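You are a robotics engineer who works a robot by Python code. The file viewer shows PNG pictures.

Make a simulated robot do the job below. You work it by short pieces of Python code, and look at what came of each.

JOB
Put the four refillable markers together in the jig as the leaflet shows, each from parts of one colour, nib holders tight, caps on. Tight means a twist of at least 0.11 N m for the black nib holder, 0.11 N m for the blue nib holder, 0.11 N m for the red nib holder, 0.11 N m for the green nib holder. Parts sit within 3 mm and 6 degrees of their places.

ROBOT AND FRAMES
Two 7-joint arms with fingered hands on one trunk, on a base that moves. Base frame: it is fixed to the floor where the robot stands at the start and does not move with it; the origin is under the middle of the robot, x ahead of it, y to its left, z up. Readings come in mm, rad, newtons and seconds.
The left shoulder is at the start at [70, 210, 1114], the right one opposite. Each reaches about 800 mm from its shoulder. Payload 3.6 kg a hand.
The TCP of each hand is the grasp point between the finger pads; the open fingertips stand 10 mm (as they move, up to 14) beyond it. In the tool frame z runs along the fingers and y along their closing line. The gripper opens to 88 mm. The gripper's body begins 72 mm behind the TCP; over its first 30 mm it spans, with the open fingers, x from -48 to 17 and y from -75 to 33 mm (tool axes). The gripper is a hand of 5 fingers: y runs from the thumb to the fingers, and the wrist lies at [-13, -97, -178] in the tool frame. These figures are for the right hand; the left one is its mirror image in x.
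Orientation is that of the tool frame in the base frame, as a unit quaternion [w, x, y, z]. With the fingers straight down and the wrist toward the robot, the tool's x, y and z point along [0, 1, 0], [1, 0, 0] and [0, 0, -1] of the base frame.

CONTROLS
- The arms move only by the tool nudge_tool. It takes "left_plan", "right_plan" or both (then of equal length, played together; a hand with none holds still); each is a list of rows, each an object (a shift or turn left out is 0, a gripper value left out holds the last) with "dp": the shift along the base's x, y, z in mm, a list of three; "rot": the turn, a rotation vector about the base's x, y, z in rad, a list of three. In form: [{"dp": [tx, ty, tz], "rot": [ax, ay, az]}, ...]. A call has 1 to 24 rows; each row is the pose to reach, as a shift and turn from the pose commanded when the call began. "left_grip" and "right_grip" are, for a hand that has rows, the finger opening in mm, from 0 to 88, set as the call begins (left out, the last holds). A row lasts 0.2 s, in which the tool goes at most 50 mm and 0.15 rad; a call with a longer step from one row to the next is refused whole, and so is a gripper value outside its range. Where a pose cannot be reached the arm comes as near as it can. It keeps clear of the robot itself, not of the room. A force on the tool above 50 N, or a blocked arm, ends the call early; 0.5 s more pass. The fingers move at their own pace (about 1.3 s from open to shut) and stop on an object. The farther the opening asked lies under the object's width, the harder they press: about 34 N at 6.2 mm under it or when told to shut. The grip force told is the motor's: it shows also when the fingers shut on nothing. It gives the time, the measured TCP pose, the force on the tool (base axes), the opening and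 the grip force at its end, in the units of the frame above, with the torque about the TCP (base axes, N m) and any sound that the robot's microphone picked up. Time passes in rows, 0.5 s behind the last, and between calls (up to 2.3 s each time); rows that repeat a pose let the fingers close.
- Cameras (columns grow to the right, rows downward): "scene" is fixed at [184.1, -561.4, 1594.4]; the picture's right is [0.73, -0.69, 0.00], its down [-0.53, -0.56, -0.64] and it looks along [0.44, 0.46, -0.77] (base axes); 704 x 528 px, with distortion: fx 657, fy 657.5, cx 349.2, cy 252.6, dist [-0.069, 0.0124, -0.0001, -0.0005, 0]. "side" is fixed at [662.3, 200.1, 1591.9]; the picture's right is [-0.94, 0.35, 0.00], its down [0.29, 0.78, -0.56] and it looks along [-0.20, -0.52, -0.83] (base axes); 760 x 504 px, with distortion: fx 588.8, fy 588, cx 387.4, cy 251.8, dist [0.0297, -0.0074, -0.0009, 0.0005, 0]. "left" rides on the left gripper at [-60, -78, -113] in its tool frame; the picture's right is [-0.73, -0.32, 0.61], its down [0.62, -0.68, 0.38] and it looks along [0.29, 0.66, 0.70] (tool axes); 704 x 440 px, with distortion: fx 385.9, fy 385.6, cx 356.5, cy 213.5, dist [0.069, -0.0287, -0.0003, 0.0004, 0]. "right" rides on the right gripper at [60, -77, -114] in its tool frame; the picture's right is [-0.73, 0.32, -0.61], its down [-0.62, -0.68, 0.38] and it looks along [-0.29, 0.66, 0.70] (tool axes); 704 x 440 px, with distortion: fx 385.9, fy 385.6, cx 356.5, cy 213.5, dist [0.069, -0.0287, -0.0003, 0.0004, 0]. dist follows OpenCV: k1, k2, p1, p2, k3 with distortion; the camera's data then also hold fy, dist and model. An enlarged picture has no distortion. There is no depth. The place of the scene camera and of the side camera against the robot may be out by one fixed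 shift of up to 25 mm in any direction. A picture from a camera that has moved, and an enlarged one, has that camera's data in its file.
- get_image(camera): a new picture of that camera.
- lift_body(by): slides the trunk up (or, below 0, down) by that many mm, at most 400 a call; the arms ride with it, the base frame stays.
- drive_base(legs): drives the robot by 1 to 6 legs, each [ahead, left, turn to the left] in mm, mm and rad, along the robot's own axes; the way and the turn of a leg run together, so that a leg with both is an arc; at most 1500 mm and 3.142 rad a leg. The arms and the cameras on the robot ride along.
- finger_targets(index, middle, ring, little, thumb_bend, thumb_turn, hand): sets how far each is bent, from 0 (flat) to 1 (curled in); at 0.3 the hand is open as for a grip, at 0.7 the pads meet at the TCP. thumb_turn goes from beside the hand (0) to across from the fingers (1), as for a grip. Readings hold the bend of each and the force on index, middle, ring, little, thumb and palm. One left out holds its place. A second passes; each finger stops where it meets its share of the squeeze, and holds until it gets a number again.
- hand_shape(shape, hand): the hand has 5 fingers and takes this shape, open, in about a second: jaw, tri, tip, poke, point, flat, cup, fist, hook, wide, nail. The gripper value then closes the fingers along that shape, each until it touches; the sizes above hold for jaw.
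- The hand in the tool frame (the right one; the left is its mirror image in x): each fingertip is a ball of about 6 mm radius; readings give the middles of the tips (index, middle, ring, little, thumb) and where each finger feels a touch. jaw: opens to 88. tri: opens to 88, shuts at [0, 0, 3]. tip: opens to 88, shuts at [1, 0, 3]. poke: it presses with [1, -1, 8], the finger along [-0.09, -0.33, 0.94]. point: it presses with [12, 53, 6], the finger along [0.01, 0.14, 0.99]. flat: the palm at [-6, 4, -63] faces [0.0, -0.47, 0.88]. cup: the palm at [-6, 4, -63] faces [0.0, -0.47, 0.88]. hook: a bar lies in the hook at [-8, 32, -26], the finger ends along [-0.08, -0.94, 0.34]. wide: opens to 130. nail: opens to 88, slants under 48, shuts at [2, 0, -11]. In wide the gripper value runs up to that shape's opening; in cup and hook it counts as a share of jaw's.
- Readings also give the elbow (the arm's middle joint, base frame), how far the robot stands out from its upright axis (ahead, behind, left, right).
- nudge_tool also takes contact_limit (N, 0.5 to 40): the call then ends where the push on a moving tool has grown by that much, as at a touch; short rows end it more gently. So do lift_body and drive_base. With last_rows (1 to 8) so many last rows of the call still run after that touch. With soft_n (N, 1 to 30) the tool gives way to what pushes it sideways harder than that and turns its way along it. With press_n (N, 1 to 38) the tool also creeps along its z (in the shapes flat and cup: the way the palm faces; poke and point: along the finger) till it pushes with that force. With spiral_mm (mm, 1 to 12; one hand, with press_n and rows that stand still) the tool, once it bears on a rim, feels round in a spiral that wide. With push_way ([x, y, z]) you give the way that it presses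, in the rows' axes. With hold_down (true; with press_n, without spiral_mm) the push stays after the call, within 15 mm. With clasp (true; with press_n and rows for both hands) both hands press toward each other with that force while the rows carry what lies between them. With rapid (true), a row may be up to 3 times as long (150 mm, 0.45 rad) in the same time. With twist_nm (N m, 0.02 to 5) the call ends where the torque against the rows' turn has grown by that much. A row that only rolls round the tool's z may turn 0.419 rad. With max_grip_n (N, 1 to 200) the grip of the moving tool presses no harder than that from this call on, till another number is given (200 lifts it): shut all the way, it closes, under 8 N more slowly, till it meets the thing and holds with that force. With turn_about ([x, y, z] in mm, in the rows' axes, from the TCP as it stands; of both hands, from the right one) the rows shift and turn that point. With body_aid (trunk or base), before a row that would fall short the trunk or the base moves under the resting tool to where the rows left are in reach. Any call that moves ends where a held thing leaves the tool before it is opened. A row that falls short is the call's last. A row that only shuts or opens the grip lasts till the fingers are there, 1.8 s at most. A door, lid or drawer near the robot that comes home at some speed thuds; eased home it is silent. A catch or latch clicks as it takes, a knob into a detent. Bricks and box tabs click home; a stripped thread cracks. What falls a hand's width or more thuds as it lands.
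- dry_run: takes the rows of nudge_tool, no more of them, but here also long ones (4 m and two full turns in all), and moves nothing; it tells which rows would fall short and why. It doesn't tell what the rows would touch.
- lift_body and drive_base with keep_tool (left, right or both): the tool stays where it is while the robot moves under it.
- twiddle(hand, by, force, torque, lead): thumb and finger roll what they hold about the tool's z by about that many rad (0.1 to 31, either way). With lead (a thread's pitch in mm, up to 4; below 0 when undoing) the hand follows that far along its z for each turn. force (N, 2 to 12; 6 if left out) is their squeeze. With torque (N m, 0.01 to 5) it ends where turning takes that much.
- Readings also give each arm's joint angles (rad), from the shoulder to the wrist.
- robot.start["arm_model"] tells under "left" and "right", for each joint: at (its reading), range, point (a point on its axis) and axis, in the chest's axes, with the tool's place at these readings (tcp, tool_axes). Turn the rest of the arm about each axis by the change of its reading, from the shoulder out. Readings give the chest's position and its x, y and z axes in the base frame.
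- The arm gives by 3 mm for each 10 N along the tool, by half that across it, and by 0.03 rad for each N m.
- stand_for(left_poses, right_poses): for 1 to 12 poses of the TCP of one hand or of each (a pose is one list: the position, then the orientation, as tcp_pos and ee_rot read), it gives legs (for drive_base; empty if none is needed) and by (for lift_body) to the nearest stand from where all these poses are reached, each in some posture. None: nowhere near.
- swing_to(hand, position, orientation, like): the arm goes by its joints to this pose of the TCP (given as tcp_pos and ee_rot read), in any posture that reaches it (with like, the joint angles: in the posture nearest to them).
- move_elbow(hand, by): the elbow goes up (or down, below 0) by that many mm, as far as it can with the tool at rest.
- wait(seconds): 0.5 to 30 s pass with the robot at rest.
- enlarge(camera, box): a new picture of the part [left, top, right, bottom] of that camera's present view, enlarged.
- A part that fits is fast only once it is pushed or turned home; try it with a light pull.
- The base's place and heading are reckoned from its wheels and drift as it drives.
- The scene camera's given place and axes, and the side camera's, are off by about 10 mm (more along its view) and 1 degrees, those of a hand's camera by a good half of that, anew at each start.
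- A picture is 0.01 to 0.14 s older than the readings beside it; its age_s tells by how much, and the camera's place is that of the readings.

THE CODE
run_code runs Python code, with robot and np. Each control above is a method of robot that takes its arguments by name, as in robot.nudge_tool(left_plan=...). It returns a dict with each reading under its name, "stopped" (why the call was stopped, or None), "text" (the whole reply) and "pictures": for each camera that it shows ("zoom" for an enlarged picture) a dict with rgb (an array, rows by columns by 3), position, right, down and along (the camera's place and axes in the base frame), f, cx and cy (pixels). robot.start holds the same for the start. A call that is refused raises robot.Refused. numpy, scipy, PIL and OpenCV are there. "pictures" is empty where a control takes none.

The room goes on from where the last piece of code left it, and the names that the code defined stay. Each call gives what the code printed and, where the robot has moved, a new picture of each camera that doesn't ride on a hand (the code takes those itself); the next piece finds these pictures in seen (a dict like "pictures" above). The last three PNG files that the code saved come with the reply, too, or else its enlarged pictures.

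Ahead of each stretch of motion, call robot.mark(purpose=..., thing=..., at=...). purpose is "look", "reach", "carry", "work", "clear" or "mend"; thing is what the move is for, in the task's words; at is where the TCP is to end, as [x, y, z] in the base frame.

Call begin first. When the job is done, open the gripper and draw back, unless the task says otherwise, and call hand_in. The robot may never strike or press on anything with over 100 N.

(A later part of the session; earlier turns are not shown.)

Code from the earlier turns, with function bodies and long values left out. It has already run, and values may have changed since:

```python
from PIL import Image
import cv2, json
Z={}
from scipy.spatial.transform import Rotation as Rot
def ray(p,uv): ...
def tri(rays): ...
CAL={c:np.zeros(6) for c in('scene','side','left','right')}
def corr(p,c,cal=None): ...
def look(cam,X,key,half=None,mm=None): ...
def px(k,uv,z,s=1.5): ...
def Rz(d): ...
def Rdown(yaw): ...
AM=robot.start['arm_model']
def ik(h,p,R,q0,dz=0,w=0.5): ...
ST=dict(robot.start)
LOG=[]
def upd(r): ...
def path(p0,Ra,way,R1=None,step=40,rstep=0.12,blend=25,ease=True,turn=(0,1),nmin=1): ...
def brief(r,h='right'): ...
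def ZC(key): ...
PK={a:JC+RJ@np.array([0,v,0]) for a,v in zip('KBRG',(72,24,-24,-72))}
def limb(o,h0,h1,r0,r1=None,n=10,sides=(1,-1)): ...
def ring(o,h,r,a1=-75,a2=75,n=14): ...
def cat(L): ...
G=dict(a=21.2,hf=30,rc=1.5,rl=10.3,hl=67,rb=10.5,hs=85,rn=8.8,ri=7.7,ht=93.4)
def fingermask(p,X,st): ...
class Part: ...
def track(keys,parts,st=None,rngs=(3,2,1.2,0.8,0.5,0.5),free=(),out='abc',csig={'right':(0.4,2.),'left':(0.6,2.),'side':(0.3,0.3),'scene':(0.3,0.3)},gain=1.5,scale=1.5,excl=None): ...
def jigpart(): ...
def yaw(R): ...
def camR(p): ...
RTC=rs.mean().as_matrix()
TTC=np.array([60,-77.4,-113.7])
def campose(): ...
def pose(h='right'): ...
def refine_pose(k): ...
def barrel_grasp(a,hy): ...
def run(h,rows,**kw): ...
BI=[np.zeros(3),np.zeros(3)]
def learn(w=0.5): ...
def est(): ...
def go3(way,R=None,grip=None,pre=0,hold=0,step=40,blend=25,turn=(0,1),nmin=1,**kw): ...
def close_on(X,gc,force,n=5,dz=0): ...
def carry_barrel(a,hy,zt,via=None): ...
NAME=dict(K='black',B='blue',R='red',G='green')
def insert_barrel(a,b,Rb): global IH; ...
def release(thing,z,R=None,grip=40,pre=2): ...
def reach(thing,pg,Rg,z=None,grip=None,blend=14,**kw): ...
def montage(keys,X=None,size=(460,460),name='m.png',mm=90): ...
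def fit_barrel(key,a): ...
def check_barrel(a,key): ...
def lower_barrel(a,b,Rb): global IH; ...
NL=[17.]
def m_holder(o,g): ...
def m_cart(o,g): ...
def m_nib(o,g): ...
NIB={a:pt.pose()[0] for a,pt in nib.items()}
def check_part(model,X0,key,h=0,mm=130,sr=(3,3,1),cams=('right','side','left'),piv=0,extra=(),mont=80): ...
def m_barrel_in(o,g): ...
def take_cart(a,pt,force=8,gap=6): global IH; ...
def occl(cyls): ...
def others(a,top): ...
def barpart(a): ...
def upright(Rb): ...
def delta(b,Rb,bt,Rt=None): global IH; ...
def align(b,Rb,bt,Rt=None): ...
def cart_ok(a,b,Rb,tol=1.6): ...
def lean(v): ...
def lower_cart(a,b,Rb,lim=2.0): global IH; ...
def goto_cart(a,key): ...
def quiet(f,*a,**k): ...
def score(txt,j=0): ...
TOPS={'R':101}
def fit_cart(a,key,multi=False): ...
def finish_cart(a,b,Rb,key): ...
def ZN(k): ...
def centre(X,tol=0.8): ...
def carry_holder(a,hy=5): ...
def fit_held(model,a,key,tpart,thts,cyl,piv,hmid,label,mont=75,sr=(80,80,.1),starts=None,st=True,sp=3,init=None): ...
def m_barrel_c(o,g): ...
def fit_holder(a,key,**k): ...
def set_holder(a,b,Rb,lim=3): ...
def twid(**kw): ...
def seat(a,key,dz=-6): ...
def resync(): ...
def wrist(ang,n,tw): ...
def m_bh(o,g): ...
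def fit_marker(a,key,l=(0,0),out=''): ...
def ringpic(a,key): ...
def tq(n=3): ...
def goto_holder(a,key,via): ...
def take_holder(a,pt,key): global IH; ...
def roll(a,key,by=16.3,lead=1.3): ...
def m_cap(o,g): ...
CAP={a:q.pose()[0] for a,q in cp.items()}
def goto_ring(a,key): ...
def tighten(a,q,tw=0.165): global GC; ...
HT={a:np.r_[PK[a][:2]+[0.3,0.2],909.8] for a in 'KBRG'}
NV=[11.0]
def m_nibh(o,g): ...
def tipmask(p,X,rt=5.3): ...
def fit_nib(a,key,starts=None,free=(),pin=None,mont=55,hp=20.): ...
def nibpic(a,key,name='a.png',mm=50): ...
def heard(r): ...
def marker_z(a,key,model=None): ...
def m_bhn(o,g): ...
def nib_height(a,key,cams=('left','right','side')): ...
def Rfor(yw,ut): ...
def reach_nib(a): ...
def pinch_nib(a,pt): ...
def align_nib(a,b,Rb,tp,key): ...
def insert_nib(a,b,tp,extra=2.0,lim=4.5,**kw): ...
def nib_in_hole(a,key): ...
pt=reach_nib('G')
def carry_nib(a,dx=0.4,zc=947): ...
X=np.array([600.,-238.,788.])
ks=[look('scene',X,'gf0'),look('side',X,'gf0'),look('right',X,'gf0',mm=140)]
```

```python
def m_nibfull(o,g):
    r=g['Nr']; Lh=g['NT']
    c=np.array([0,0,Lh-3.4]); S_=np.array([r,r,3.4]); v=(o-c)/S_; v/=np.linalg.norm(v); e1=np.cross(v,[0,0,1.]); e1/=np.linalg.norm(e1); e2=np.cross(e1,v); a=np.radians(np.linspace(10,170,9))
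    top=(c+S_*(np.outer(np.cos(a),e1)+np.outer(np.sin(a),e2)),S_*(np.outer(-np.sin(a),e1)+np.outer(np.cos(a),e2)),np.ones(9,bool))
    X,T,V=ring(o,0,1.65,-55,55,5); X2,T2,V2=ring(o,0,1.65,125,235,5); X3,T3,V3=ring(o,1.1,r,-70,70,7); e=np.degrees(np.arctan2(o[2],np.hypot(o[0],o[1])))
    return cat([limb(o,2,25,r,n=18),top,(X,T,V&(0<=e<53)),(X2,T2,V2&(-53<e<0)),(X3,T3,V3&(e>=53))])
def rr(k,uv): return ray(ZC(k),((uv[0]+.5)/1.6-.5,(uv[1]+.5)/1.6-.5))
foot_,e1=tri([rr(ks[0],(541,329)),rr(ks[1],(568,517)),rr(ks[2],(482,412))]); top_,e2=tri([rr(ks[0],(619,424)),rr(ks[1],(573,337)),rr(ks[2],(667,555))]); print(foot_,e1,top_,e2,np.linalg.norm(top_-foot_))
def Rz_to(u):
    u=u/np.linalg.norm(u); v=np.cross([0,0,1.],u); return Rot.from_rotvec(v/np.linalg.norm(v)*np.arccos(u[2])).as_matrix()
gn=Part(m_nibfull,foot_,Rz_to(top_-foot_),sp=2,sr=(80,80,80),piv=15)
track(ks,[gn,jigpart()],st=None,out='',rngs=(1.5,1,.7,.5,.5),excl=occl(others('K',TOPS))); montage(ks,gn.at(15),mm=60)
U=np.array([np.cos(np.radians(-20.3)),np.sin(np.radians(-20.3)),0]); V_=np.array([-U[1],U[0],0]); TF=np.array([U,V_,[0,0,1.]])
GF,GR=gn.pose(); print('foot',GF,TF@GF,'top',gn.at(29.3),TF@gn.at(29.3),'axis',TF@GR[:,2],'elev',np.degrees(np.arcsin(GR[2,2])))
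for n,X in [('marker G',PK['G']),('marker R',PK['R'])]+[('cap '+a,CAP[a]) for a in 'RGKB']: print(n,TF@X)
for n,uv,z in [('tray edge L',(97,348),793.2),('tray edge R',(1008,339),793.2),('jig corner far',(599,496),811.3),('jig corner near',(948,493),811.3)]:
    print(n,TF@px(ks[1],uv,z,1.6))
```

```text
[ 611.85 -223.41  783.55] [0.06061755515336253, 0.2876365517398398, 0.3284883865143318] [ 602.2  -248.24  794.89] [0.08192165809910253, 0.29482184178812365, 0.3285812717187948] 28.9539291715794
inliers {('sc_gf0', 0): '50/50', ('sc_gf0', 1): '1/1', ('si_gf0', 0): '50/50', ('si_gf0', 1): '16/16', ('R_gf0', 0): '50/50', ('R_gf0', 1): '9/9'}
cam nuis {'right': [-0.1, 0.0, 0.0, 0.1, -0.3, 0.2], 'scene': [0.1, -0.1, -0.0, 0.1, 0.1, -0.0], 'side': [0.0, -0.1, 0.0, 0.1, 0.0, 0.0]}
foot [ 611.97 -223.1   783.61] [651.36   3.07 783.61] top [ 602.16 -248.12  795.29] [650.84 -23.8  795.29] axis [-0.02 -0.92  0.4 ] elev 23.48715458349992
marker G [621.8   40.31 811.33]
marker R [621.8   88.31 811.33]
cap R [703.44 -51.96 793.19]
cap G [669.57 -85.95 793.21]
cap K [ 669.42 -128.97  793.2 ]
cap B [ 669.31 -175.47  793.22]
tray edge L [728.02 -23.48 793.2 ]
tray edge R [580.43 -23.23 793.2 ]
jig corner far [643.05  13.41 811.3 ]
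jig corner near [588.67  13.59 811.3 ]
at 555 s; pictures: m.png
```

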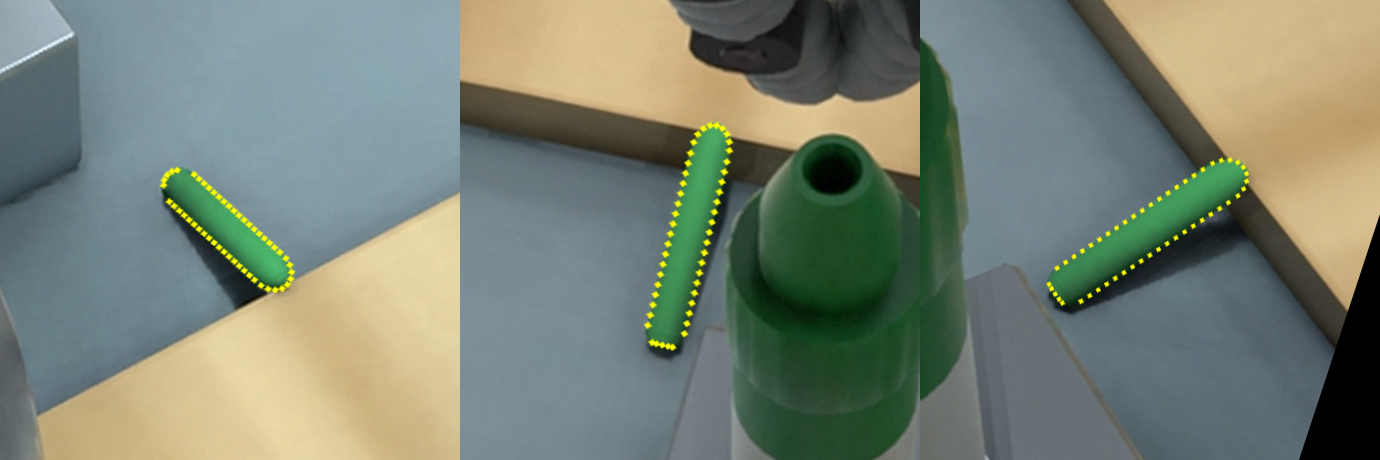

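```python
G['Bi']=5.8; G['Bt']=6.2
def mk_ball(key):
    def m(o,g):
        r=g[key]; v=o/np.linalg.norm(o); e2=np.array([0,0,1.])-v*v[2]; e2/=np.linalg.norm(e2); e1=np.cross(e2,v); a=np.radians(np.linspace(-5,185,20))
        return r*(np.outer(np.cos(a),e1)+np.outer(np.sin(a),e2)),np.outer(-np.sin(a),e1)+np.outer(np.cos(a),e2),np.ones(20,bool)
    return m
m_bi,m_bt=mk_ball('Bi'),mk_ball('Bt')
def pose_of(k,nu=None):
    q=corr(Z[k],'right',{'right':CAL['right']+(np.zeros(6) if nu is None else nu)}); Rn_=camR(q)@Rot.from_rotvec(-CAL['right'][3:]/1000).as_matrix(); On=q['position']-Rn_@CAL['right'][:3]
    R=Rn_@RTC.T; return On-R@TTC,R
def fit_balls(ks,ref,half,free=('Bi','Bt'),mont=None,zi=3.2,zt=1.9):
    p,R=pose_of(ks[0])
    bi=Part(m_bi,p+R@[0.8,half,zi],Rz_to(R@[0,-.68,.73]),sp=2,sr=(.1,.1,.1),piv=0); bt=Part(m_bt,p+R@[0.3,-half-.8,zt],Rz_to(R@[0,.58,.81]),sp=2,sr=(.1,.1,.1),piv=0)
    g,t=quiet(track,ks,[bi,bt]+ref,st=None,out='',free=list(free),rngs=(1.5,1,.8,.6,.5))
    p,R=pose_of(ks[0],track.nu['right']); a_,b_=R.T@(bi.pose()[0]-p),R.T@(bt.pose()[0]-p)
    print(ks[0],score(t,0),score(t,1),'index',a_,'thumb',b_,'mid',(a_+b_)/2,{f:round(float(g[f]),2) for f in free})
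    if mont: montage(ks,p+R@[0,0,3],mm=55,name=mont)
    return bi,bt,p,R
NL[0]=16.6
for a,key,half,mn in [('K','nK0',14,None),('B','nB0',14,'a.png'),('R','nR0',13.5,None),('G','nG0',14,'b.png'),('R','nR1c',12,None),('R','nR1d',12,'c.png')]:
    fit_balls(['R_'+key,'L_'+key,'si_'+key],[Part(m_nib,NIB[a]+[0,0,.4],sp=0.3,sr=(3,3,1),piv=-16)],half,mont=mn)
print(LOG[-1].keys())
```

```text
R_nK0 (57, 59) (53, 56) index [-0.01 13.96  1.62] thumb [  0.1  -14.97   0.84] mid [ 0.04 -0.51  1.23] {'Bi': 5.88, 'Bt': 6.71}
R_nB0 (58, 60) (50, 53) index [ 0.52 14.    1.72] thumb [  0.49 -15.06   0.51] mid [ 0.5  -0.53  1.11] {'Bi': 5.89, 'Bt': 6.75}
R_nR0 (46, 52) (44, 53) index [ 0.24 14.13  2.33] thumb [ -0.59 -14.66   1.05] mid [-0.17 -0.26  1.69] {'Bi': 5.85, 'Bt': 6.86}
R_nG0 (59, 60) (51, 54) index [-0.18 14.18  2.18] thumb [ -0.31 -14.81   1.58] mid [-0.25 -0.32  1.88] {'Bi': 5.88, 'Bt': 6.74}
R_nR1c (57, 60) (52, 55) index [ 0.2  11.94  1.74] thumb [ -0.41 -13.25   1.03] mid [-0.11 -0.65  1.38] {'Bi': 5.84, 'Bt': 6.79}
R_nR1d (57, 60) (49, 54) index [-0.03 11.99  2.22] thumb [ -0.67 -12.95   1.53] mid [-0.35 -0.48  1.88] {'Bi': 5.86, 'Bt': 6.82}
dict_keys(['stopped', 'text', 'time_s', 'left_tcp_pos', 'left_ee_rot', 'left_force', 'left_wrist_torque', 'left_finger_gap', 'left_grip_force', 'left_shape', 'left_bend', 'left_finger forces', 'left_fingertips', 'left_joint angles', 'left_elbow', 'right_tcp_pos', 'right_ee_rot', 'right_force', 'right_wrist_torque', 'right_finger_gap', 'right_grip_force', 'right_shape', 'right_bend', 'right_finger forces', 'right_fingertips', 'right_joint angles', 'right_elbow', "right joints allow a turn about the tool's z of", 'trunk travel left (down, up)', 'robot x, y, heading', 'stands out', 'chest position', 'chest axes', 'heard', 'cmd'])
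at 555 s; pictures: a.png, b.png, c.png
```

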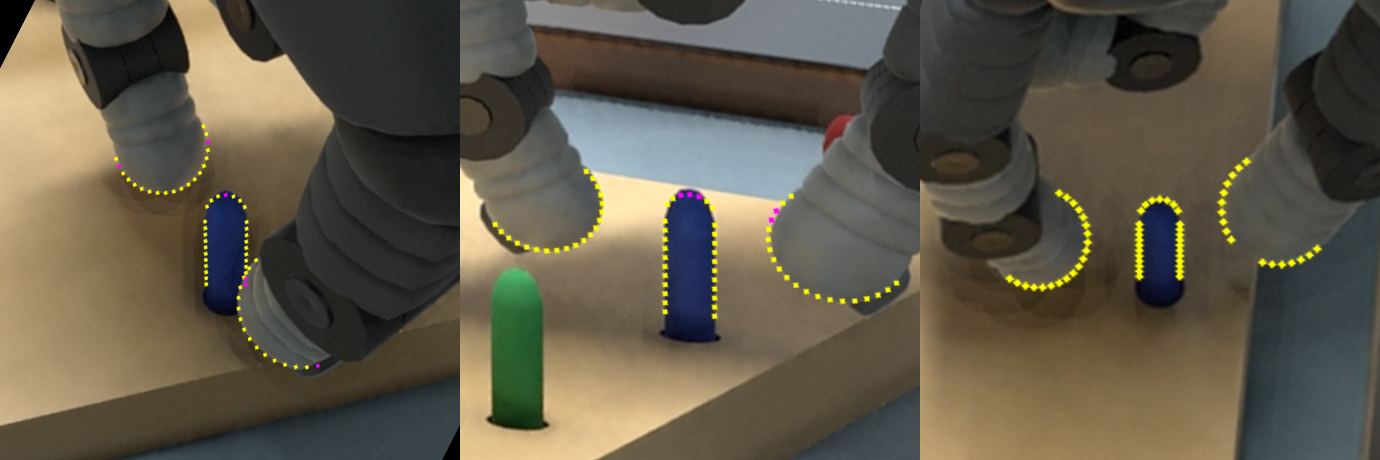

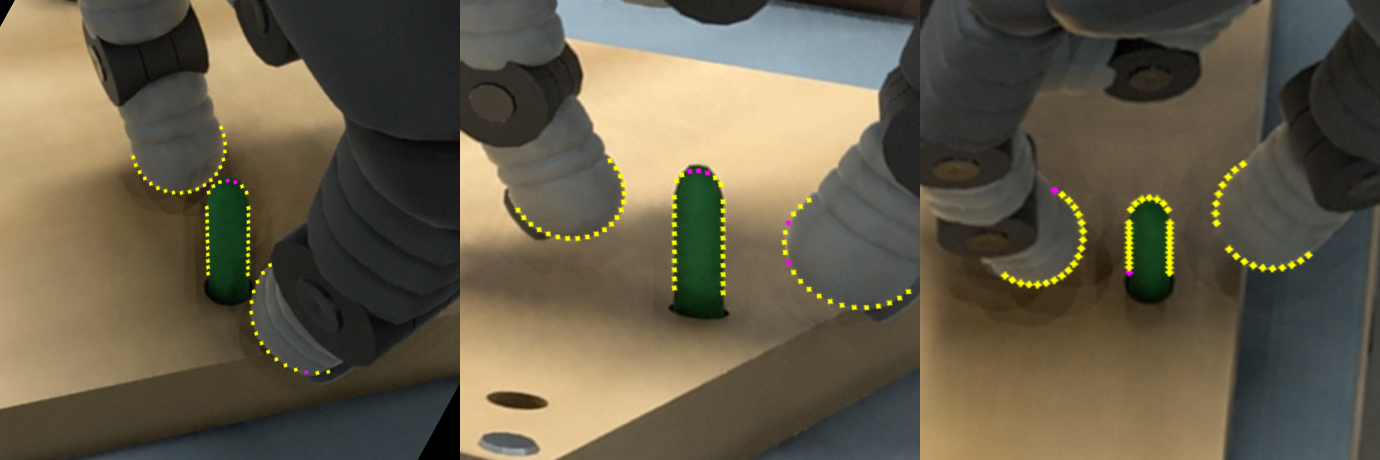

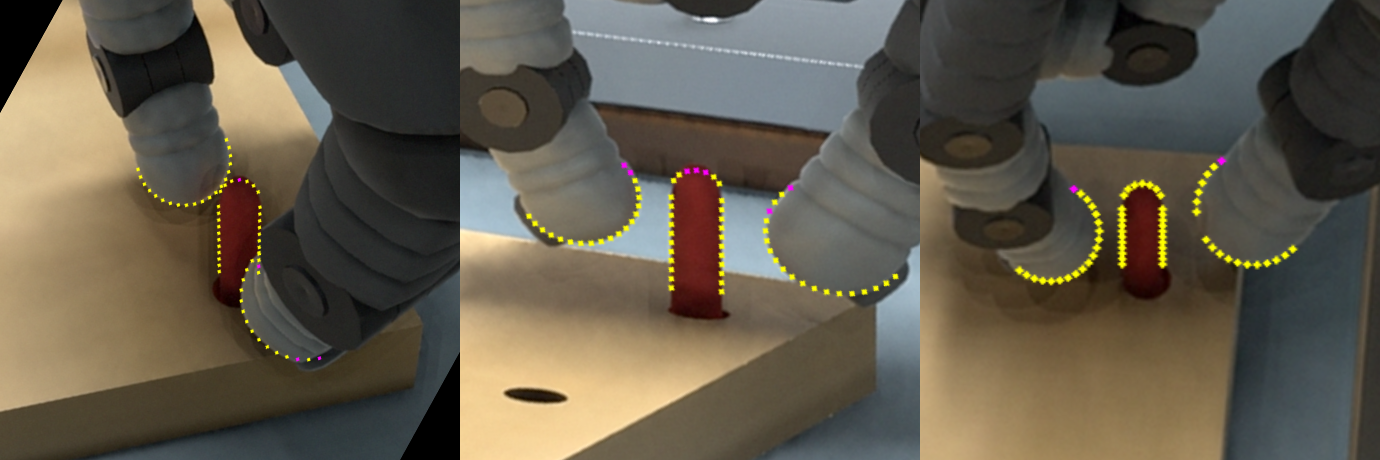

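```python
G['Bi']=5.87; G['Bt']=6.78
def m_nibh(o,g):
    r=g['Nr']; Lh=g['NT']; e=np.degrees(np.arctan2(o[2],np.hypot(o[0],o[1])))
    L=[limb(o,2,26-NV[0],r,n=12)]
    X,T,V=ring(o,1.1,r,-70,70,7); L.append((X,T,V&(e>53))); X,T,V=ring(o,0,1.65,-55,55,5); L.append((X,T,V&(e<=53)&(e>=0))); X,T,V=ring(o,0,1.65,125,235,5); L.append((X,T,V&(e<0)))
    c=np.array([0,0,Lh-3.4]); S=np.array([r,r,3.4]); v=(o-c)/S; v/=np.linalg.norm(v); e1=np.cross(v,[0,0,1.]); e1/=np.linalg.norm(e1); e2=np.cross(e1,v); a=np.radians(np.linspace(10,170,9))
    L.append((c+S*(np.outer(np.cos(a),e1)+np.outer(np.sin(a),e2)),S*(np.outer(-np.sin(a),e1)+np.outer(np.cos(a),e2)),np.ones(9,bool)))
    return cat(L)
for a,key,gp,ax,mn in [('K','nK2',[-0.46,0.05,2.4],[.74,5.24,-57],None),('K','nK3',[-.6,.26,1.5],[.81,5.2,-57],'a.png'),('B','nB2',[1.72,-1.53,.83],[.2,8.6,-56.6],None),('B','nB3',[1.84,-1.68,.5],[.5,8.1,-56.7],'b.png'),('R','nR2',[1.15,.32,.87],[-3.17,8.8,-56.5],None),('R','nR3',[1.66,.49,1.39],[-3.35,6.76,-56.8],'c.png')]:
    ks_=['R_'+key,'L_'+key,'si_'+key]; p,R=pose_of(ks_[0]); u=R@np.array(ax)/57.3
    nb=Part(m_nibh,p+R@gp-u*23.6,Rz_to(u),sp=2,sr=(40,40,.1),piv=23); mk=Part(m_bh,PK[a]+[0.3,0.2,-23.7],sp=(.5,.5,.4),sr=(5,5,.1),piv=12)
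    bi,bt,p,R=fit_balls(ks_,[nb,mk,jigpart()],6.6,free=(),mont=mn,zi=2.6,zt=1.5)
    b_,Rb_=nb.pose(); A,B=bi.pose()[0],bt.pose()[0]; n=np.cross(A-B,Rb_[:,2]); n/=np.linalg.norm(n); n*=np.sign(n@R[:,0])
    print('     offset from the pinch line',(b_-(A+B)/2)@n,'ball distance',np.linalg.norm(A-B),'pinch at h',((A+B)/2-b_)@Rb_[:,2])
```

```text
R_nK2 (39, 47) (41, 51) index [1.03 6.95 1.31] thumb [ 0.63 -7.1   0.03] mid [ 0.83 -0.08  0.67] {}
     offset from the pinch line -1.2557492181157928 ball distance 14.110514910799251 pinch at h 24.21040006619325
R_nK3 (34, 49) (45, 51) index [0.75 7.13 1.79] thumb [ 0.5  -6.88  0.22] mid [0.62 0.13 1.  ] {}
     offset from the pinch line -1.1959477483368874 ball distance 14.103377127358907 pinch at h 24.068355990912355
R_nB2 (22, 37) (37, 51) index [1.77 5.99 2.04] thumb [ 1.13 -8.54 -0.23] mid [ 1.45 -1.28  0.9 ] {}
     offset from the pinch line 0.3767644169674152 ball distance 14.724495765541848 pinch at h 23.52485040309953
R_nB3 (28, 38) (31, 42) index [1.57 6.27 1.96] thumb [ 0.43 -7.48  1.47] mid [ 1.   -0.6   1.72] {}
     offset from the pinch line 0.9301600192962106 ball distance 13.800899461227125 pinch at h 22.611259741029002
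R_nR2 (29, 34) (30, 40) index [1.74 5.33 1.71] thumb [ 0.21 -6.06  1.01] mid [ 0.97 -0.36  1.36] {}
     offset from the pinch line 0.28633143070642664 ball distance 11.514930275881708 pinch at h 22.634772173082677
R_nR3 (25, 34) (27, 37) index [1.48 5.88 2.15] thumb [ 1.36 -6.6   1.3 ] mid [ 1.42 -0.36  1.73] {}
     offset from the pinch line 0.14906455247278708 ball distance 12.513542203600126 pinch at h 23.608456331306215
at 555 s; pictures: a.png, b.png, c.png
```

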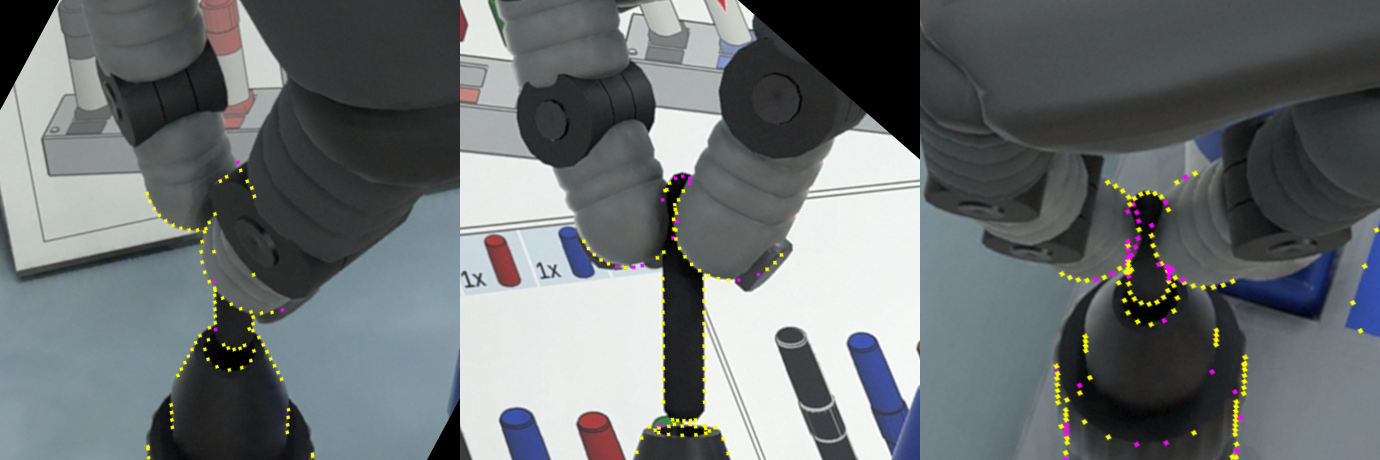

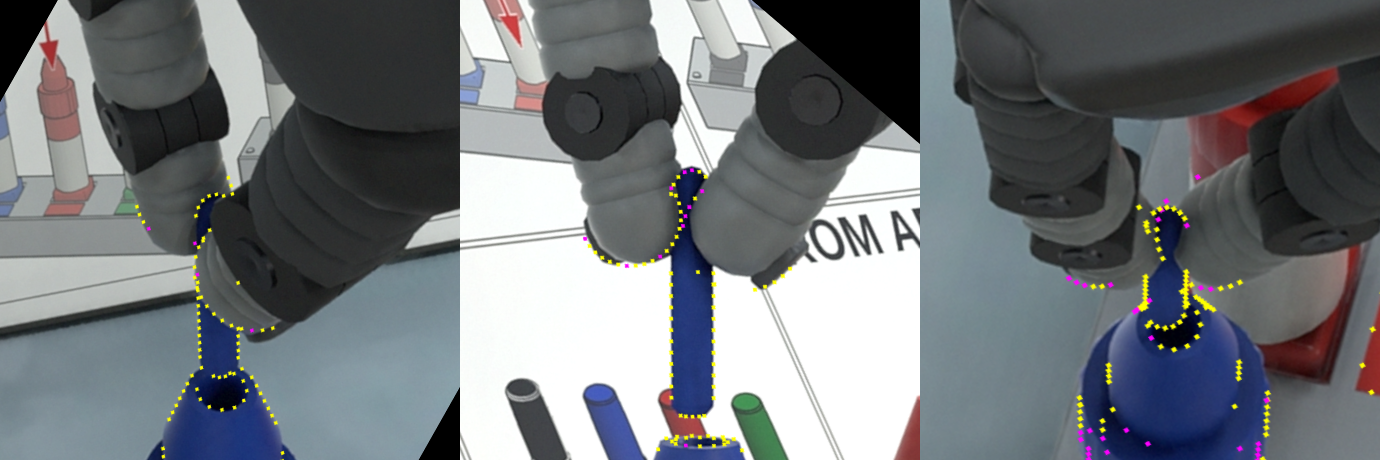

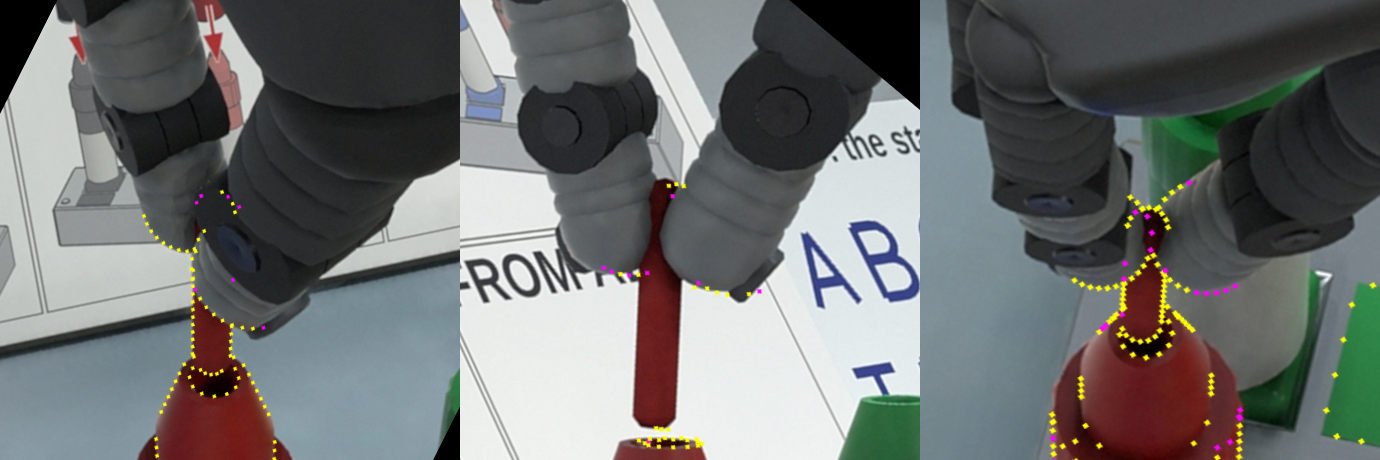

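```python
O=[(r['right_fingertips'][0],r['right_fingertips'][4],r['right_finger_gap']) for r in LOG if r.get('right_shape')=='tip' and 'right_fingertips' in r]
for lo,hi in [(-1,3),(10,19),(19,30)]:
    s_=[o for o in O if lo<=o[2]<hi]; print(lo,hi,len(s_),np.mean([o[0] for o in s_],0),np.mean([o[1] for o in s_],0))
al,be=np.radians(8),np.radians(4); ax=GR[:,2]; cl=np.array([0.04,1,0.08])
from scipy.optimize import brentq
mkR=lambda yw: Rz_to(-np.sin(be)*U-np.sin(al)*V_+np.array([0,0,1.]))@Rdown(yw)
yw=brentq(lambda y:(mkR(y)@cl)@ax,-40,0); Rp=mkR(yw); print('yaw',yw,'nib axis in tool',Rp.T@ax)
PM=np.array([0.5,-0.4,1.4]); XP=GF+ax*(29.3-11.3); pg=XP-Rp@PM; print(XP,TF@XP,pg)
def dry2(poses):
    p0,Ra=est(); rows=[{'dp':(np.array(p)-p0).tolist(),'rot':Rot.from_matrix(R@Ra.T).as_rotvec().tolist()} for p,R in poses]
    r=robot.dry_run(right_plan=rows); print('   ',r['text'][:600])
dry2([(np.r_[pg[:2],925],Rp),(pg,Rp)])
Rup=upright(Rz_to(ax))@Rz_to(ax).T@Rp
q0=np.array(ST['right_joint angles']); print(q0,AM['right']['range'])
for dy in (50,65,80,95,110,125):
    Ri=Rz(dy)@Rup; pi_=HT['G']+[0,0,18+4]-Ri@PM; print(dy,'wrist dir (u,v,z)',TF@(-Ri[:,2]),'tool y',TF@Ri[:,1])
    dry2([(np.r_[pg[:2],925],Rp),(pg,Rp),(np.r_[pg[:2],900],Rp),(pi_+[0,-30,15],Ri),(pi_,Ri),(pi_-[0,0,16],Ri)])
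    qq,e,pts=ik('right',pi_,Ri,q0); print('    ik',qq.round(2),round(e,1),'elbow',pts[3].round(0))
```

```text
-1 3 22 [1.39 5.25 3.45] [ 1.27 -5.5   2.06]
10 19 23 [ 0.3  11.71  2.77] [  0.89 -11.67   1.63]
19 30 9 [ 1.81 18.3   3.31] [ -1.2  -19.01   2.69]
yaw -24.43671694593885 nib axis in tool [-0.85  0.08 -0.52]
[ 605.94 -238.47  790.79] [651.04 -13.44 790.79] [ 605.95 -239.24  792.12]
    every row is in reach
right fingertips at the last pose, as now bent (base frame): [[609.0, -239.0, 790.0], [595.0, -250.0, 839.0], [587.0, -262.0, 843.0], [582.0, -271.0, 845.0], [603.0, -238.0, 789.0]]
[ 1.85  0.78 -1.96  1.85  0.94 -1.09  1.39] [[-1.15192, 2.96706], [-0.40143, 2.56563], [-2.56563, 2.56563], [0.03491, 2.51327], [-2.86234, 2.86234], [-1.41372, 1.41372], [-3.00197, 3.00197]]
50 wrist dir (u,v,z) [-0.68  0.51  0.52] tool y [0.63 0.77 0.08]
    every row is in reach
right fingertips at the last pose, as now bent (base frame): [[600.0, -176.0, 914.0], [574.0, -146.0, 948.0], [572.0, -150.0, 963.0], [572.0, -152.0, 973.0], [595.0, -180.0, 915.0]]
    ik [ 1.95  0.44 -2.33  1.93  0.48 -1.36  1.04] 0.0 elbow [ 343. -322. 1202.]
65 wrist dir (u,v,z) [-0.79  0.31  0.52] tool y [0.41 0.91 0.08]
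    every row is in reach
right fingertips at the last pose, as now bent (base frame): [[599.0, -175.0, 914.0], [566.0, -153.0, 948.0], [566.0, -157.0, 963.0], [566.0, -160.0, 973.0], [596.0, -180.0, 915.0]]
    ik [ 1.38  0.81 -1.63  2.03  0.16 -1.24  0.41] 0.0 elbow [ 298. -412. 1069.]
80 wrist dir (u,v,z) [-0.85  0.1   0.52] tool y [0.16 0.98 0.08]
    every row is in reach
right fingertips at the last pose, as now bent (base frame): [[599.0, -175.0, 914.0], [561.0, -162.0, 948.0], [561.0, -166.0, 963.0], [562.0, -168.0, 973.0], [597.0, -180.0, 915.0]]
    ik [ 1.14  0.94 -1.35  2.05  0.21 -0.92  0.1 ] 0.0 elbow [ 259. -441. 1036.]
95 wrist dir (u,v,z) [-0.84 -0.12  0.52] tool y [-0.1   0.99  0.08]
    every row is in reach
right fingertips at the last pose, as now bent (base frame): [[598.0, -174.0, 914.0], [558.0, -172.0, 948.0], [560.0, -176.0, 963.0], [561.0, -178.0, 973.0], [597.0, -181.0, 915.0]]
    ik [ 1.05  1.03 -1.22  2.    0.49 -0.58 -0.27] 0.0 elbow [ 233. -458. 1033.]
110 wrist dir (u,v,z) [-0.78 -0.34  0.52] tool y [-0.35  0.93  0.08]
    every row is in reach
right fingertips at the last pose, as now bent (base frame): [[597.0, -174.0, 914.0], [558.0, -182.0, 948.0], [560.0, -185.0, 963.0], [562.0, -187.0, 973.0], [598.0, -180.0, 915.0]]
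    ik [ 1.03  1.07 -1.18  1.89  1.27 -0.38 -1.11] 0.0 elbow [ 224. -466. 1037.]
125 wrist dir (u,v,z) [-0.67 -0.53  0.52] tool y [-0.58  0.81  0.08]
    every row is in reach
right fingertips at the last pose, as now bent (base frame): [[596.0, -175.0, 914.0], [561.0, -192.0, 948.0], [563.0, -195.0, 963.0], [566.0, -196.0, 973.0], [599.0, -180.0, 915.0]]
    ik [ 1.16  1.06 -1.3   1.71 -0.94  0.49  1.06] 0.0 elbow [ 233. -464. 1053.]
at 555 s; pictures: scene, side
```

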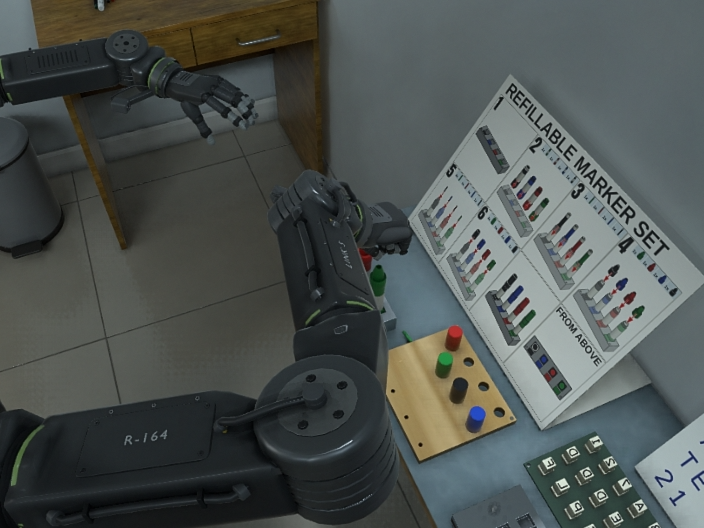

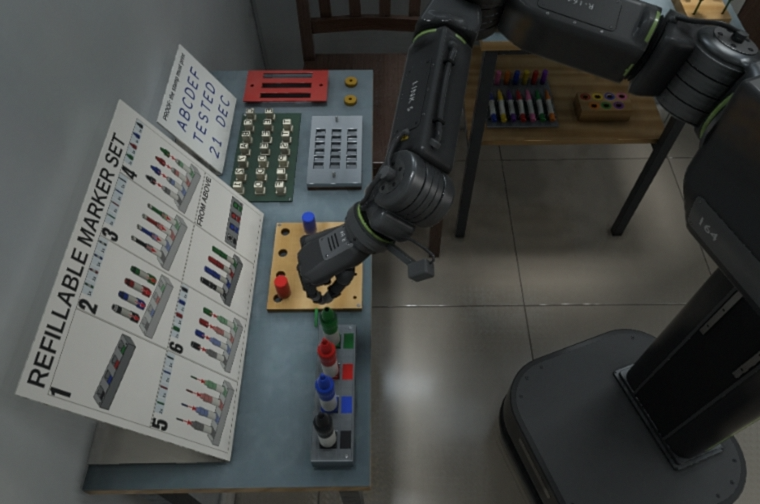

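```python
Rp=mkR(-23.0); pg=XP-Rp@PM; p,_=est(); BI[0][:]=[0.6,-1.5,0.9]
robot.mark(purpose='mend',thing='green nib',at=pg.tolist())
r=go3([np.r_[pg[:2]-4*V_[:2],928],pg+[0,0,60]-4*V_,pg+[0,0,6]],Rp,grip=14,blend=20,step=30,turn=(0,.45))
def lie_fit(key,half=13,cams=('right','side','scene'),mont='m.png',moved=False):
    ks=[look(c,XP,key,mm=110 if c=='right' else None) for c in cams]; p,R=pose()
    nb=Part(m_nibfull,GF,GR,sp=2 if moved else 0.15,sr=(60,60,60) if moved else (3,3,3),piv=15)
    bi=Part(m_bi,p+R@[0.2,half,2.0],Rz_to(R@[0,-.68,.73]),sp=1,sr=(.1,.1,.1),piv=0); bt=Part(m_bt,p+R@[-0.2,-half-.9,1.1],Rz_to(R@[0,.58,.81]),sp=1,sr=(.1,.1,.1),piv=0)
    bi.vis=bt.vis=[c for c in cams if c!='scene']
    ex=lambda k,pp,XX,j,ps: (fingermask(pp,XX,ST) if j in(0,3) else np.zeros(len(XX),bool))|occl(others('K',TOPS))(k,pp,XX,j,ps)
    g,t=quiet(track,ks,[nb,bi,bt,jigpart()],st=None,out='',rngs=(2,1.5,1,.8,.6,.5),excl=ex,csig={'right':(0.7,2.),'left':(.6,2.),'side':(.3,.3),'scene':(.3,.3)}); refine_pose(ks[0]); p,R=pose(); montage(ks,XP,mm=70,name=mont)
    print([l for l in t.split('\n') if l][0]); A,B=bi.pose()[0],bt.pose()[0]; M=(A+B)/2; b_,Rb_=nb.pose(); a_=Rb_[:,2]; n=np.cross(A-B,a_); n/=np.linalg.norm(n); n*=np.sign(n[2]); c_=np.cross(a_,n); c_*=np.sign(c_@R[:,1])
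    M2=p+R@np.array([-0.1,-0.45,1.6])
    for nm,m in(('balls',M),('camera',M2)): print('  ',nm,'mid',TF@m,'nib above line %.2f'%((b_-m)@n),'nib toward index %.2f'%((b_-m)@c_),'pinch at h %.2f'%((m-b_)@a_))
    print('   index',R.T@(A-p),'thumb',R.T@(B-p),'nib moved',b_-GF); learn(); return M,M2,n,c_,nb
M,M2,n_,c_,nb=lie_fit('gf1')
```

```text
t 556.9 stop: None | p [605.5, -238.2, 796.7] F [0.4, -0.9, -0.6] T [0.0, -0.02, 0.01] gap 12.0 grip 0.1 ff [0.0, 0.0, 0.0, 0.0, 0.0, 0.1]
   rows 9 err [-0.42 -0.06 -1.87] rot err mrad [-2.76 -1.8  -0.71]
inliers {('R_gf1', 0): '10/15', ('R_gf1', 1): '20/20', ('R_gf1', 2): '14/16', ('si_gf1', 0): '16/27', ('si_gf1', 1): '20/20', ('si_gf1', 3): '16/16', ('sc_gf1', 0): '0/2', ('sc_gf1', 3): '2/3'}
   balls mid [650.43 -13.85 795.22] nib above line -3.95 nib toward index 0.29 pinch at h 20.16
   camera mid [650.84 -14.28 794.83] nib above line -3.42 nib toward index -0.10 pinch at h 20.39
   index [ 0.67 11.92  1.44] thumb [  0.05 -13.62   1.06] nib moved [-0.12  0.03 -0.04]
   true-cmd [ 0.36 -1.71 -0.77] [ -3.47  -3.74 -12.01]
at 557 s; pictures: scene, side, m.png
```

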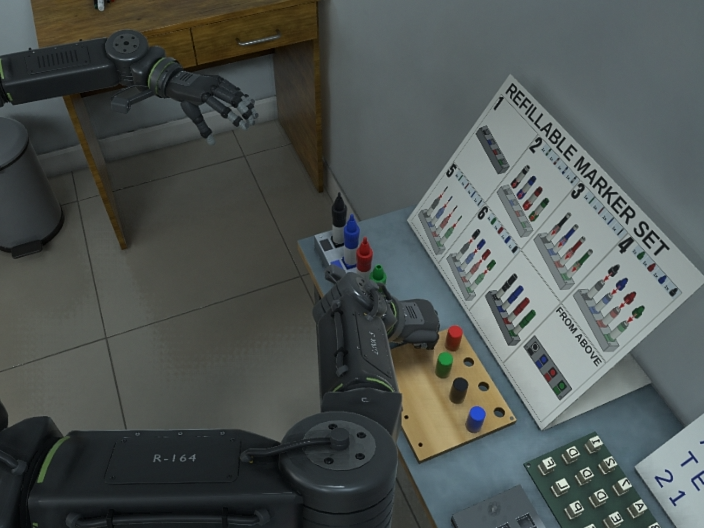

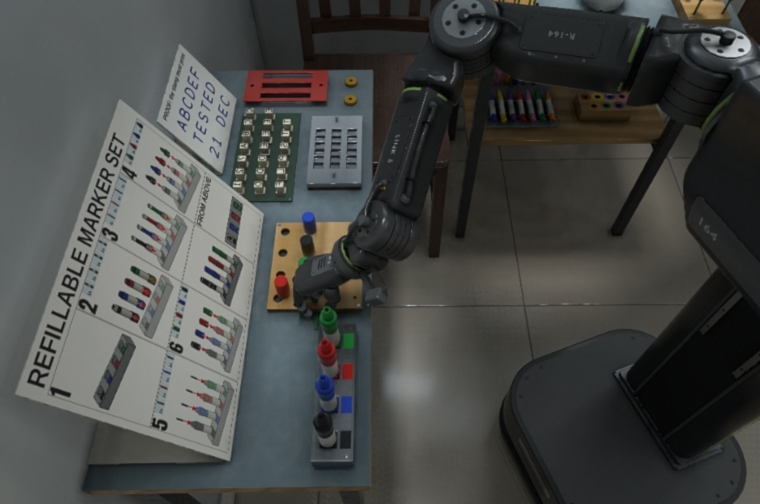

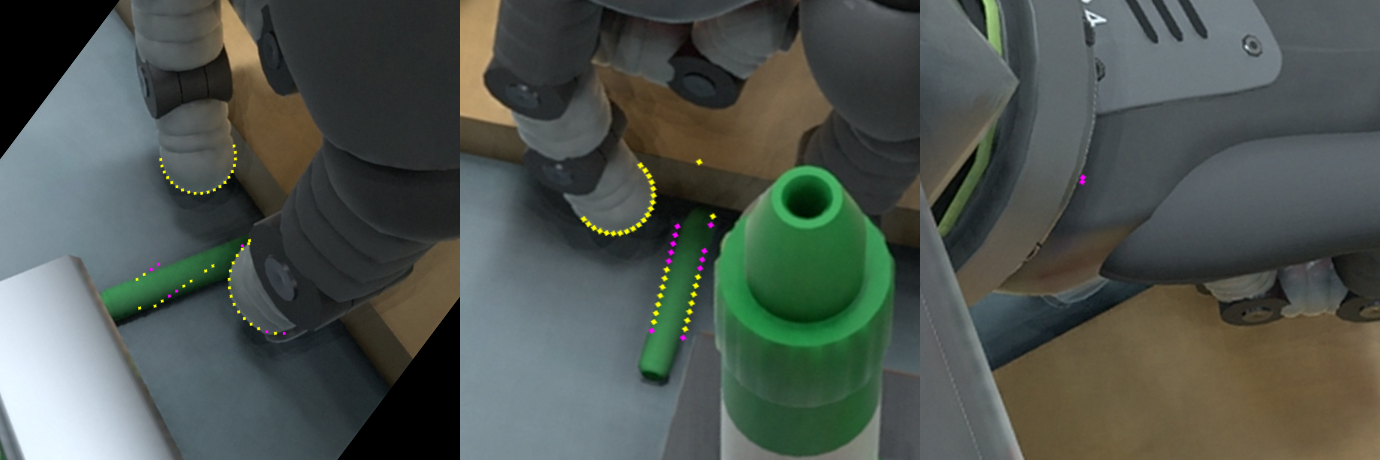

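```python
ks=['R_gf1','si_gf1']; best=None
for dv in (2,4,0):
  for du in (0,1.5,-1.5):
    f0=TF.T@np.array([651.4+du,6.2+dv,783.8]); nb=Part(m_nibfull,f0,Rz_to(-V_),sp=(2,2,.3),sr=(60,60,60),piv=15); p,R=pose()
    bi=Part(m_bi,p+R@[0.5,12,1.6],Rz_to(R@[0,-.68,.73]),sp=1,sr=(.1,.1,.1),piv=0); bt=Part(m_bt,p+R@[0,-13.5,1.1],Rz_to(R@[0,.58,.81]),sp=1,sr=(.1,.1,.1),piv=0)
    ex=lambda k,pp,XX,j,ps: (fingermask(pp,XX,ST) if j in(0,3) else np.zeros(len(XX),bool))|occl(others('K',TOPS))(k,pp,XX,j,ps)
    g,t=quiet(track,ks,[nb,bi,bt,jigpart()],st=None,out='',rngs=(2,1.5,1,.8,.6,.5),excl=ex); s=score(t)
    if best is None or s[0]>best[0][0]: best=(s,nb,track.ims,track.nu)
s,nb,track.ims,track.nu=best; montage(ks,nb.at(15),mm=70,size=(600,600)); GF,GR=nb.pose(); print(s,'foot',TF@GF,'top',TF@nb.at(29.3),'axis',TF@GR[:,2])
Rv=Rdown(-20.3); Rup=upright(Rz_to(-V_))@Rz_to(-V_).T@Rv; PN=np.array([2,0,-9.])
for dy in (65,80,95,110):
    Ri=Rz(dy)@Rup; pi_=HT['G']+[0,0,18+4]-Ri@PN; print(dy,'wrist dir (u,v,z)',TF@(-Ri[:,2]),'tool y',TF@Ri[:,1])
    dry2([(np.r_[pg[:2],800],Rv),(np.r_[pg[:2],900],Rv),(pi_+[0,-30,15],Ri),(pi_,Ri),(pi_-[0,0,16],Ri)])
    qq,e,pts=ik('right',pi_,Ri,q0); print('    ik',qq.round(2),round(e,1),'elbow',pts[3].round(0))
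```

```text
(84, 88) foot [651.69   8.71 783.7 ] top [650.82 -20.58 784.01] axis [-0.03 -1.    0.01]
65 wrist dir (u,v,z) [-0.91  0.42  0.  ] tool y [ 0.42  0.91 -0.  ]
    right hand would fall short: row 3, 4, 5 (row 3: joint 3, 6 at its end (1 is at the shoulder); short by 15.0 mm and 0.541 rad; another posture of the arm reaches the last pose; with body_aid the robot looks for a place from which the rows are in reach)
right fingertips at the last pose, as now bent (base frame): [[615.0, -178.0, 917.0], [574.0, -157.0, 925.0], [568.0, -154.0, 939.0], [562.0, -151.0, 949.0], [596.0, -195.0, 918.0]]
    ik [ 0.3   0.26 -0.5   1.93 -0.71 -0.89 -0.64] 0.0 elbow [ 185. -277.  836.]
80 wrist dir (u,v,z) [-0.98  0.17  0.  ] tool y [ 0.17  0.98 -0.  ]
    every row is in reach
right fingertips at the last pose, as now bent (base frame): [[615.0, -173.0, 917.0], [569.0, -164.0, 925.0], [563.0, -163.0, 939.0], [557.0, -161.0, 949.0], [601.0, -195.0, 918.0]]
    ik [ 0.43  0.63 -0.71  1.99 -0.5  -0.77 -0.39] 0.0 elbow [ 198. -377.  889.]
95 wrist dir (u,v,z) [-1.   -0.09  0.  ] tool y [-0.09  1.   -0.  ]
    every row is in reach
right fingertips at the last pose, as now bent (base frame): [[613.0, -169.0, 917.0], [567.0, -172.0, 925.0], [561.0, -172.0, 939.0], [554.0, -172.0, 949.0], [606.0, -194.0, 918.0]]
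    ik [ 0.74  0.95 -1.11  1.97 -0.59 -0.55  0.09] 0.0 elbow [ 215. -444.  975.]
110 wrist dir (u,v,z) [-0.94 -0.34  0.  ] tool y [-0.34  0.94 -0.  ]
    every row is in reach
right fingertips at the last pose, as now bent (base frame): [[611.0, -165.0, 917.0], [567.0, -180.0, 925.0], [561.0, -182.0, 939.0], [555.0, -184.0, 949.0], [610.0, -191.0, 918.0]]
    ik [ 0.6   0.96 -0.89  1.88 -0.7  -0.09  0.19] 0.0 elbow [ 195. -450.  966.]
at 557 s; pictures: scene, side, m.png
```

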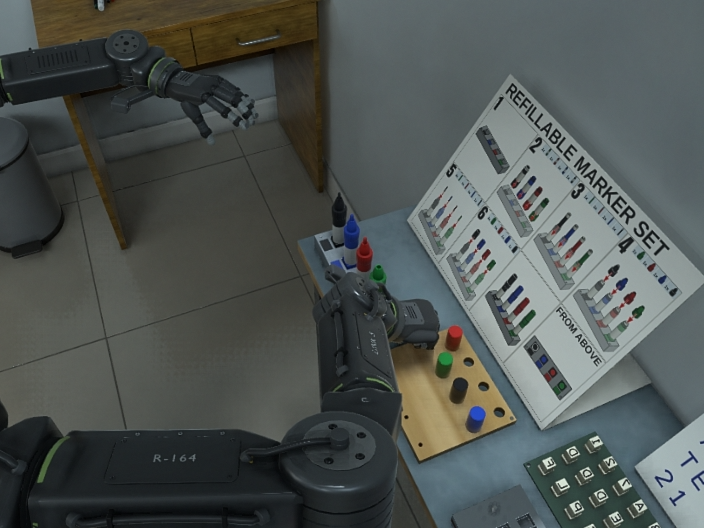

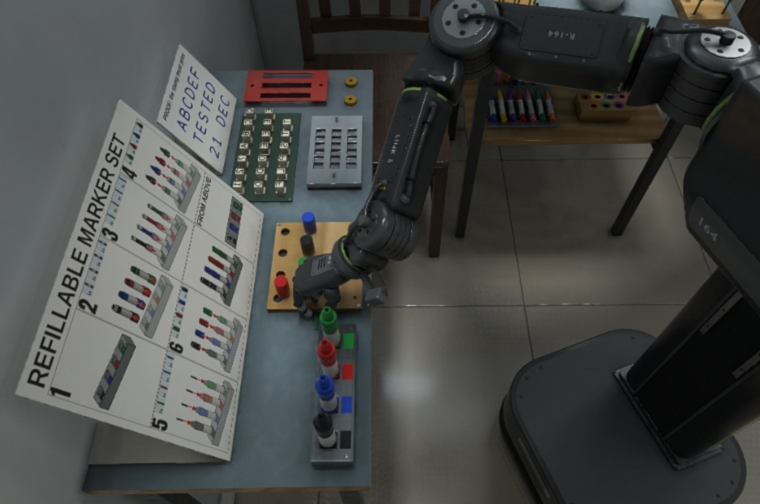

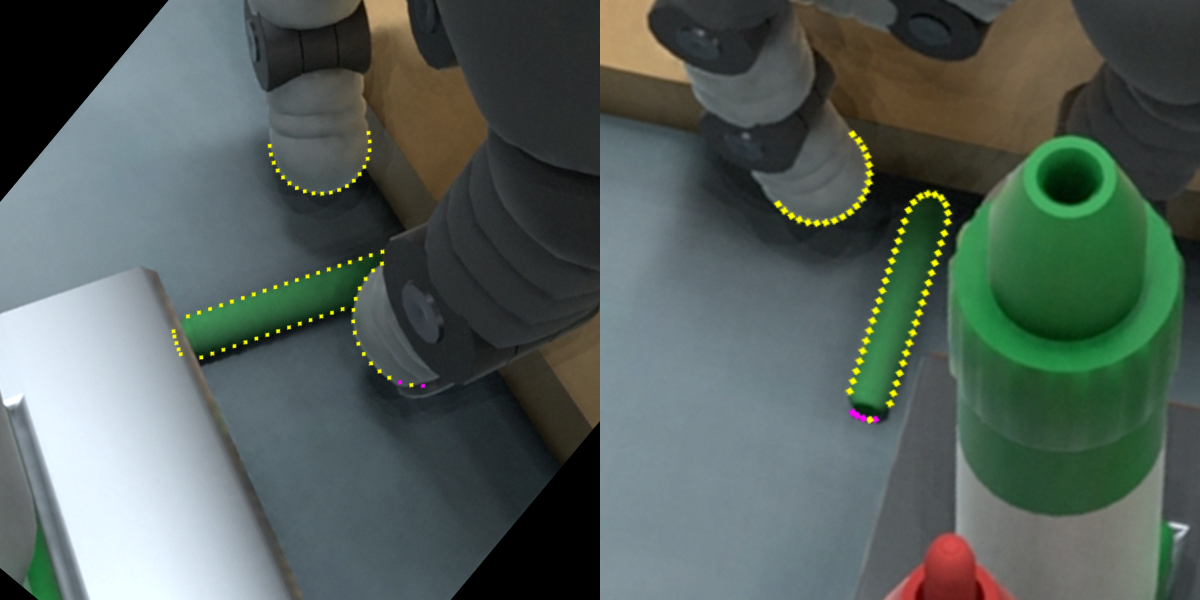

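```python
Rv=Rdown(-21.8); XN=GF+GR[:,2]*18.0; p,_=est()
pgn=np.r_[(XN-Rv@np.array([1.5,0,0]))[:2],826]
robot.mark(purpose='mend',thing='green nib',at=[float(pgn[0]),float(pgn[1]),778.])
r=go3([pgn],Rv,step=15)
r=upd(robot.hand_shape(shape='nail',hand='right')); brief(r,'right'); print(r['right_fingertips'])
r=go3([np.r_[pgn[:2],797]],Rv,grip=15,pre=3,step=10); print(r['right_fingertips'])
def views3(X,key,cams=('right','side','left'),mm=80,name='a.png',size=(460,460)):
    ks=[look(c,X,key,mm=max(110,mm*1.4) if c=='right' else None) for c in cams]
    track.ims={k:cv2.resize((255*np.clip(Z[k]['rgb']/255*1.5,0,1)**0.7).astype(np.uint8),None,fx=1.5,fy=1.5,interpolation=cv2.INTER_CUBIC) for k in ks}
    montage(ks,X,mm=mm,name=name,size=size); return ks
ks=views3(XN+[0,0,15],'gf2',cams=('right','side','scene'),mm=100)
```

```text
t 557.9 stop: None | p [606.0, -235.5, 826.2] F [-0.1, -1.0, -0.5] T [0.02, 0.03, 0.0] gap 12.0 grip 0.0 ff [0.0, 0.1, 0.1, 0.1, 0.0, 0.1]
   rows 2 err [-0.7   1.81 -1.3 ] rot err mrad [ 1.17  6.22 -1.66]
t 558.8 stop: None | p [606.0, -235.5, 826.3] F [0.3, -0.1, 0.3] T [0.01, 0.04, 0.0] gap 81.5 grip 0.1 ff [0.1, 0.0, 0.0, 0.1, 0.0, 0.1]
[[-0.1, 48.7, 1.9], [-6.3, -3.3, -39.6], [-21.0, -5.1, -45.6], [-30.9, -7.2, -52.3], [0.4, -49.1, 1.4]]
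t 562.3 stop: None | p [604.5, -235.9, 798.3] F [-0.4, 0.0, -0.1] T [0.04, 0.0, 0.02] gap 15.9 grip 0.1 ff [0.0, 0.0, 0.0, 0.0, 0.0, 0.1]
   rows 7 err [ 0.08  0.48 -0.03] rot err mrad [-4.41  2.06 -1.58]
[[1.9, 12.9, -10.8], [-6.3, -3.3, -39.6], [-20.7, -6.7, -45.7], [-30.9, -7.2, -52.3], [1.9, -14.1, -12.1]]
at 562 s; pictures: scene, side, a.png
```

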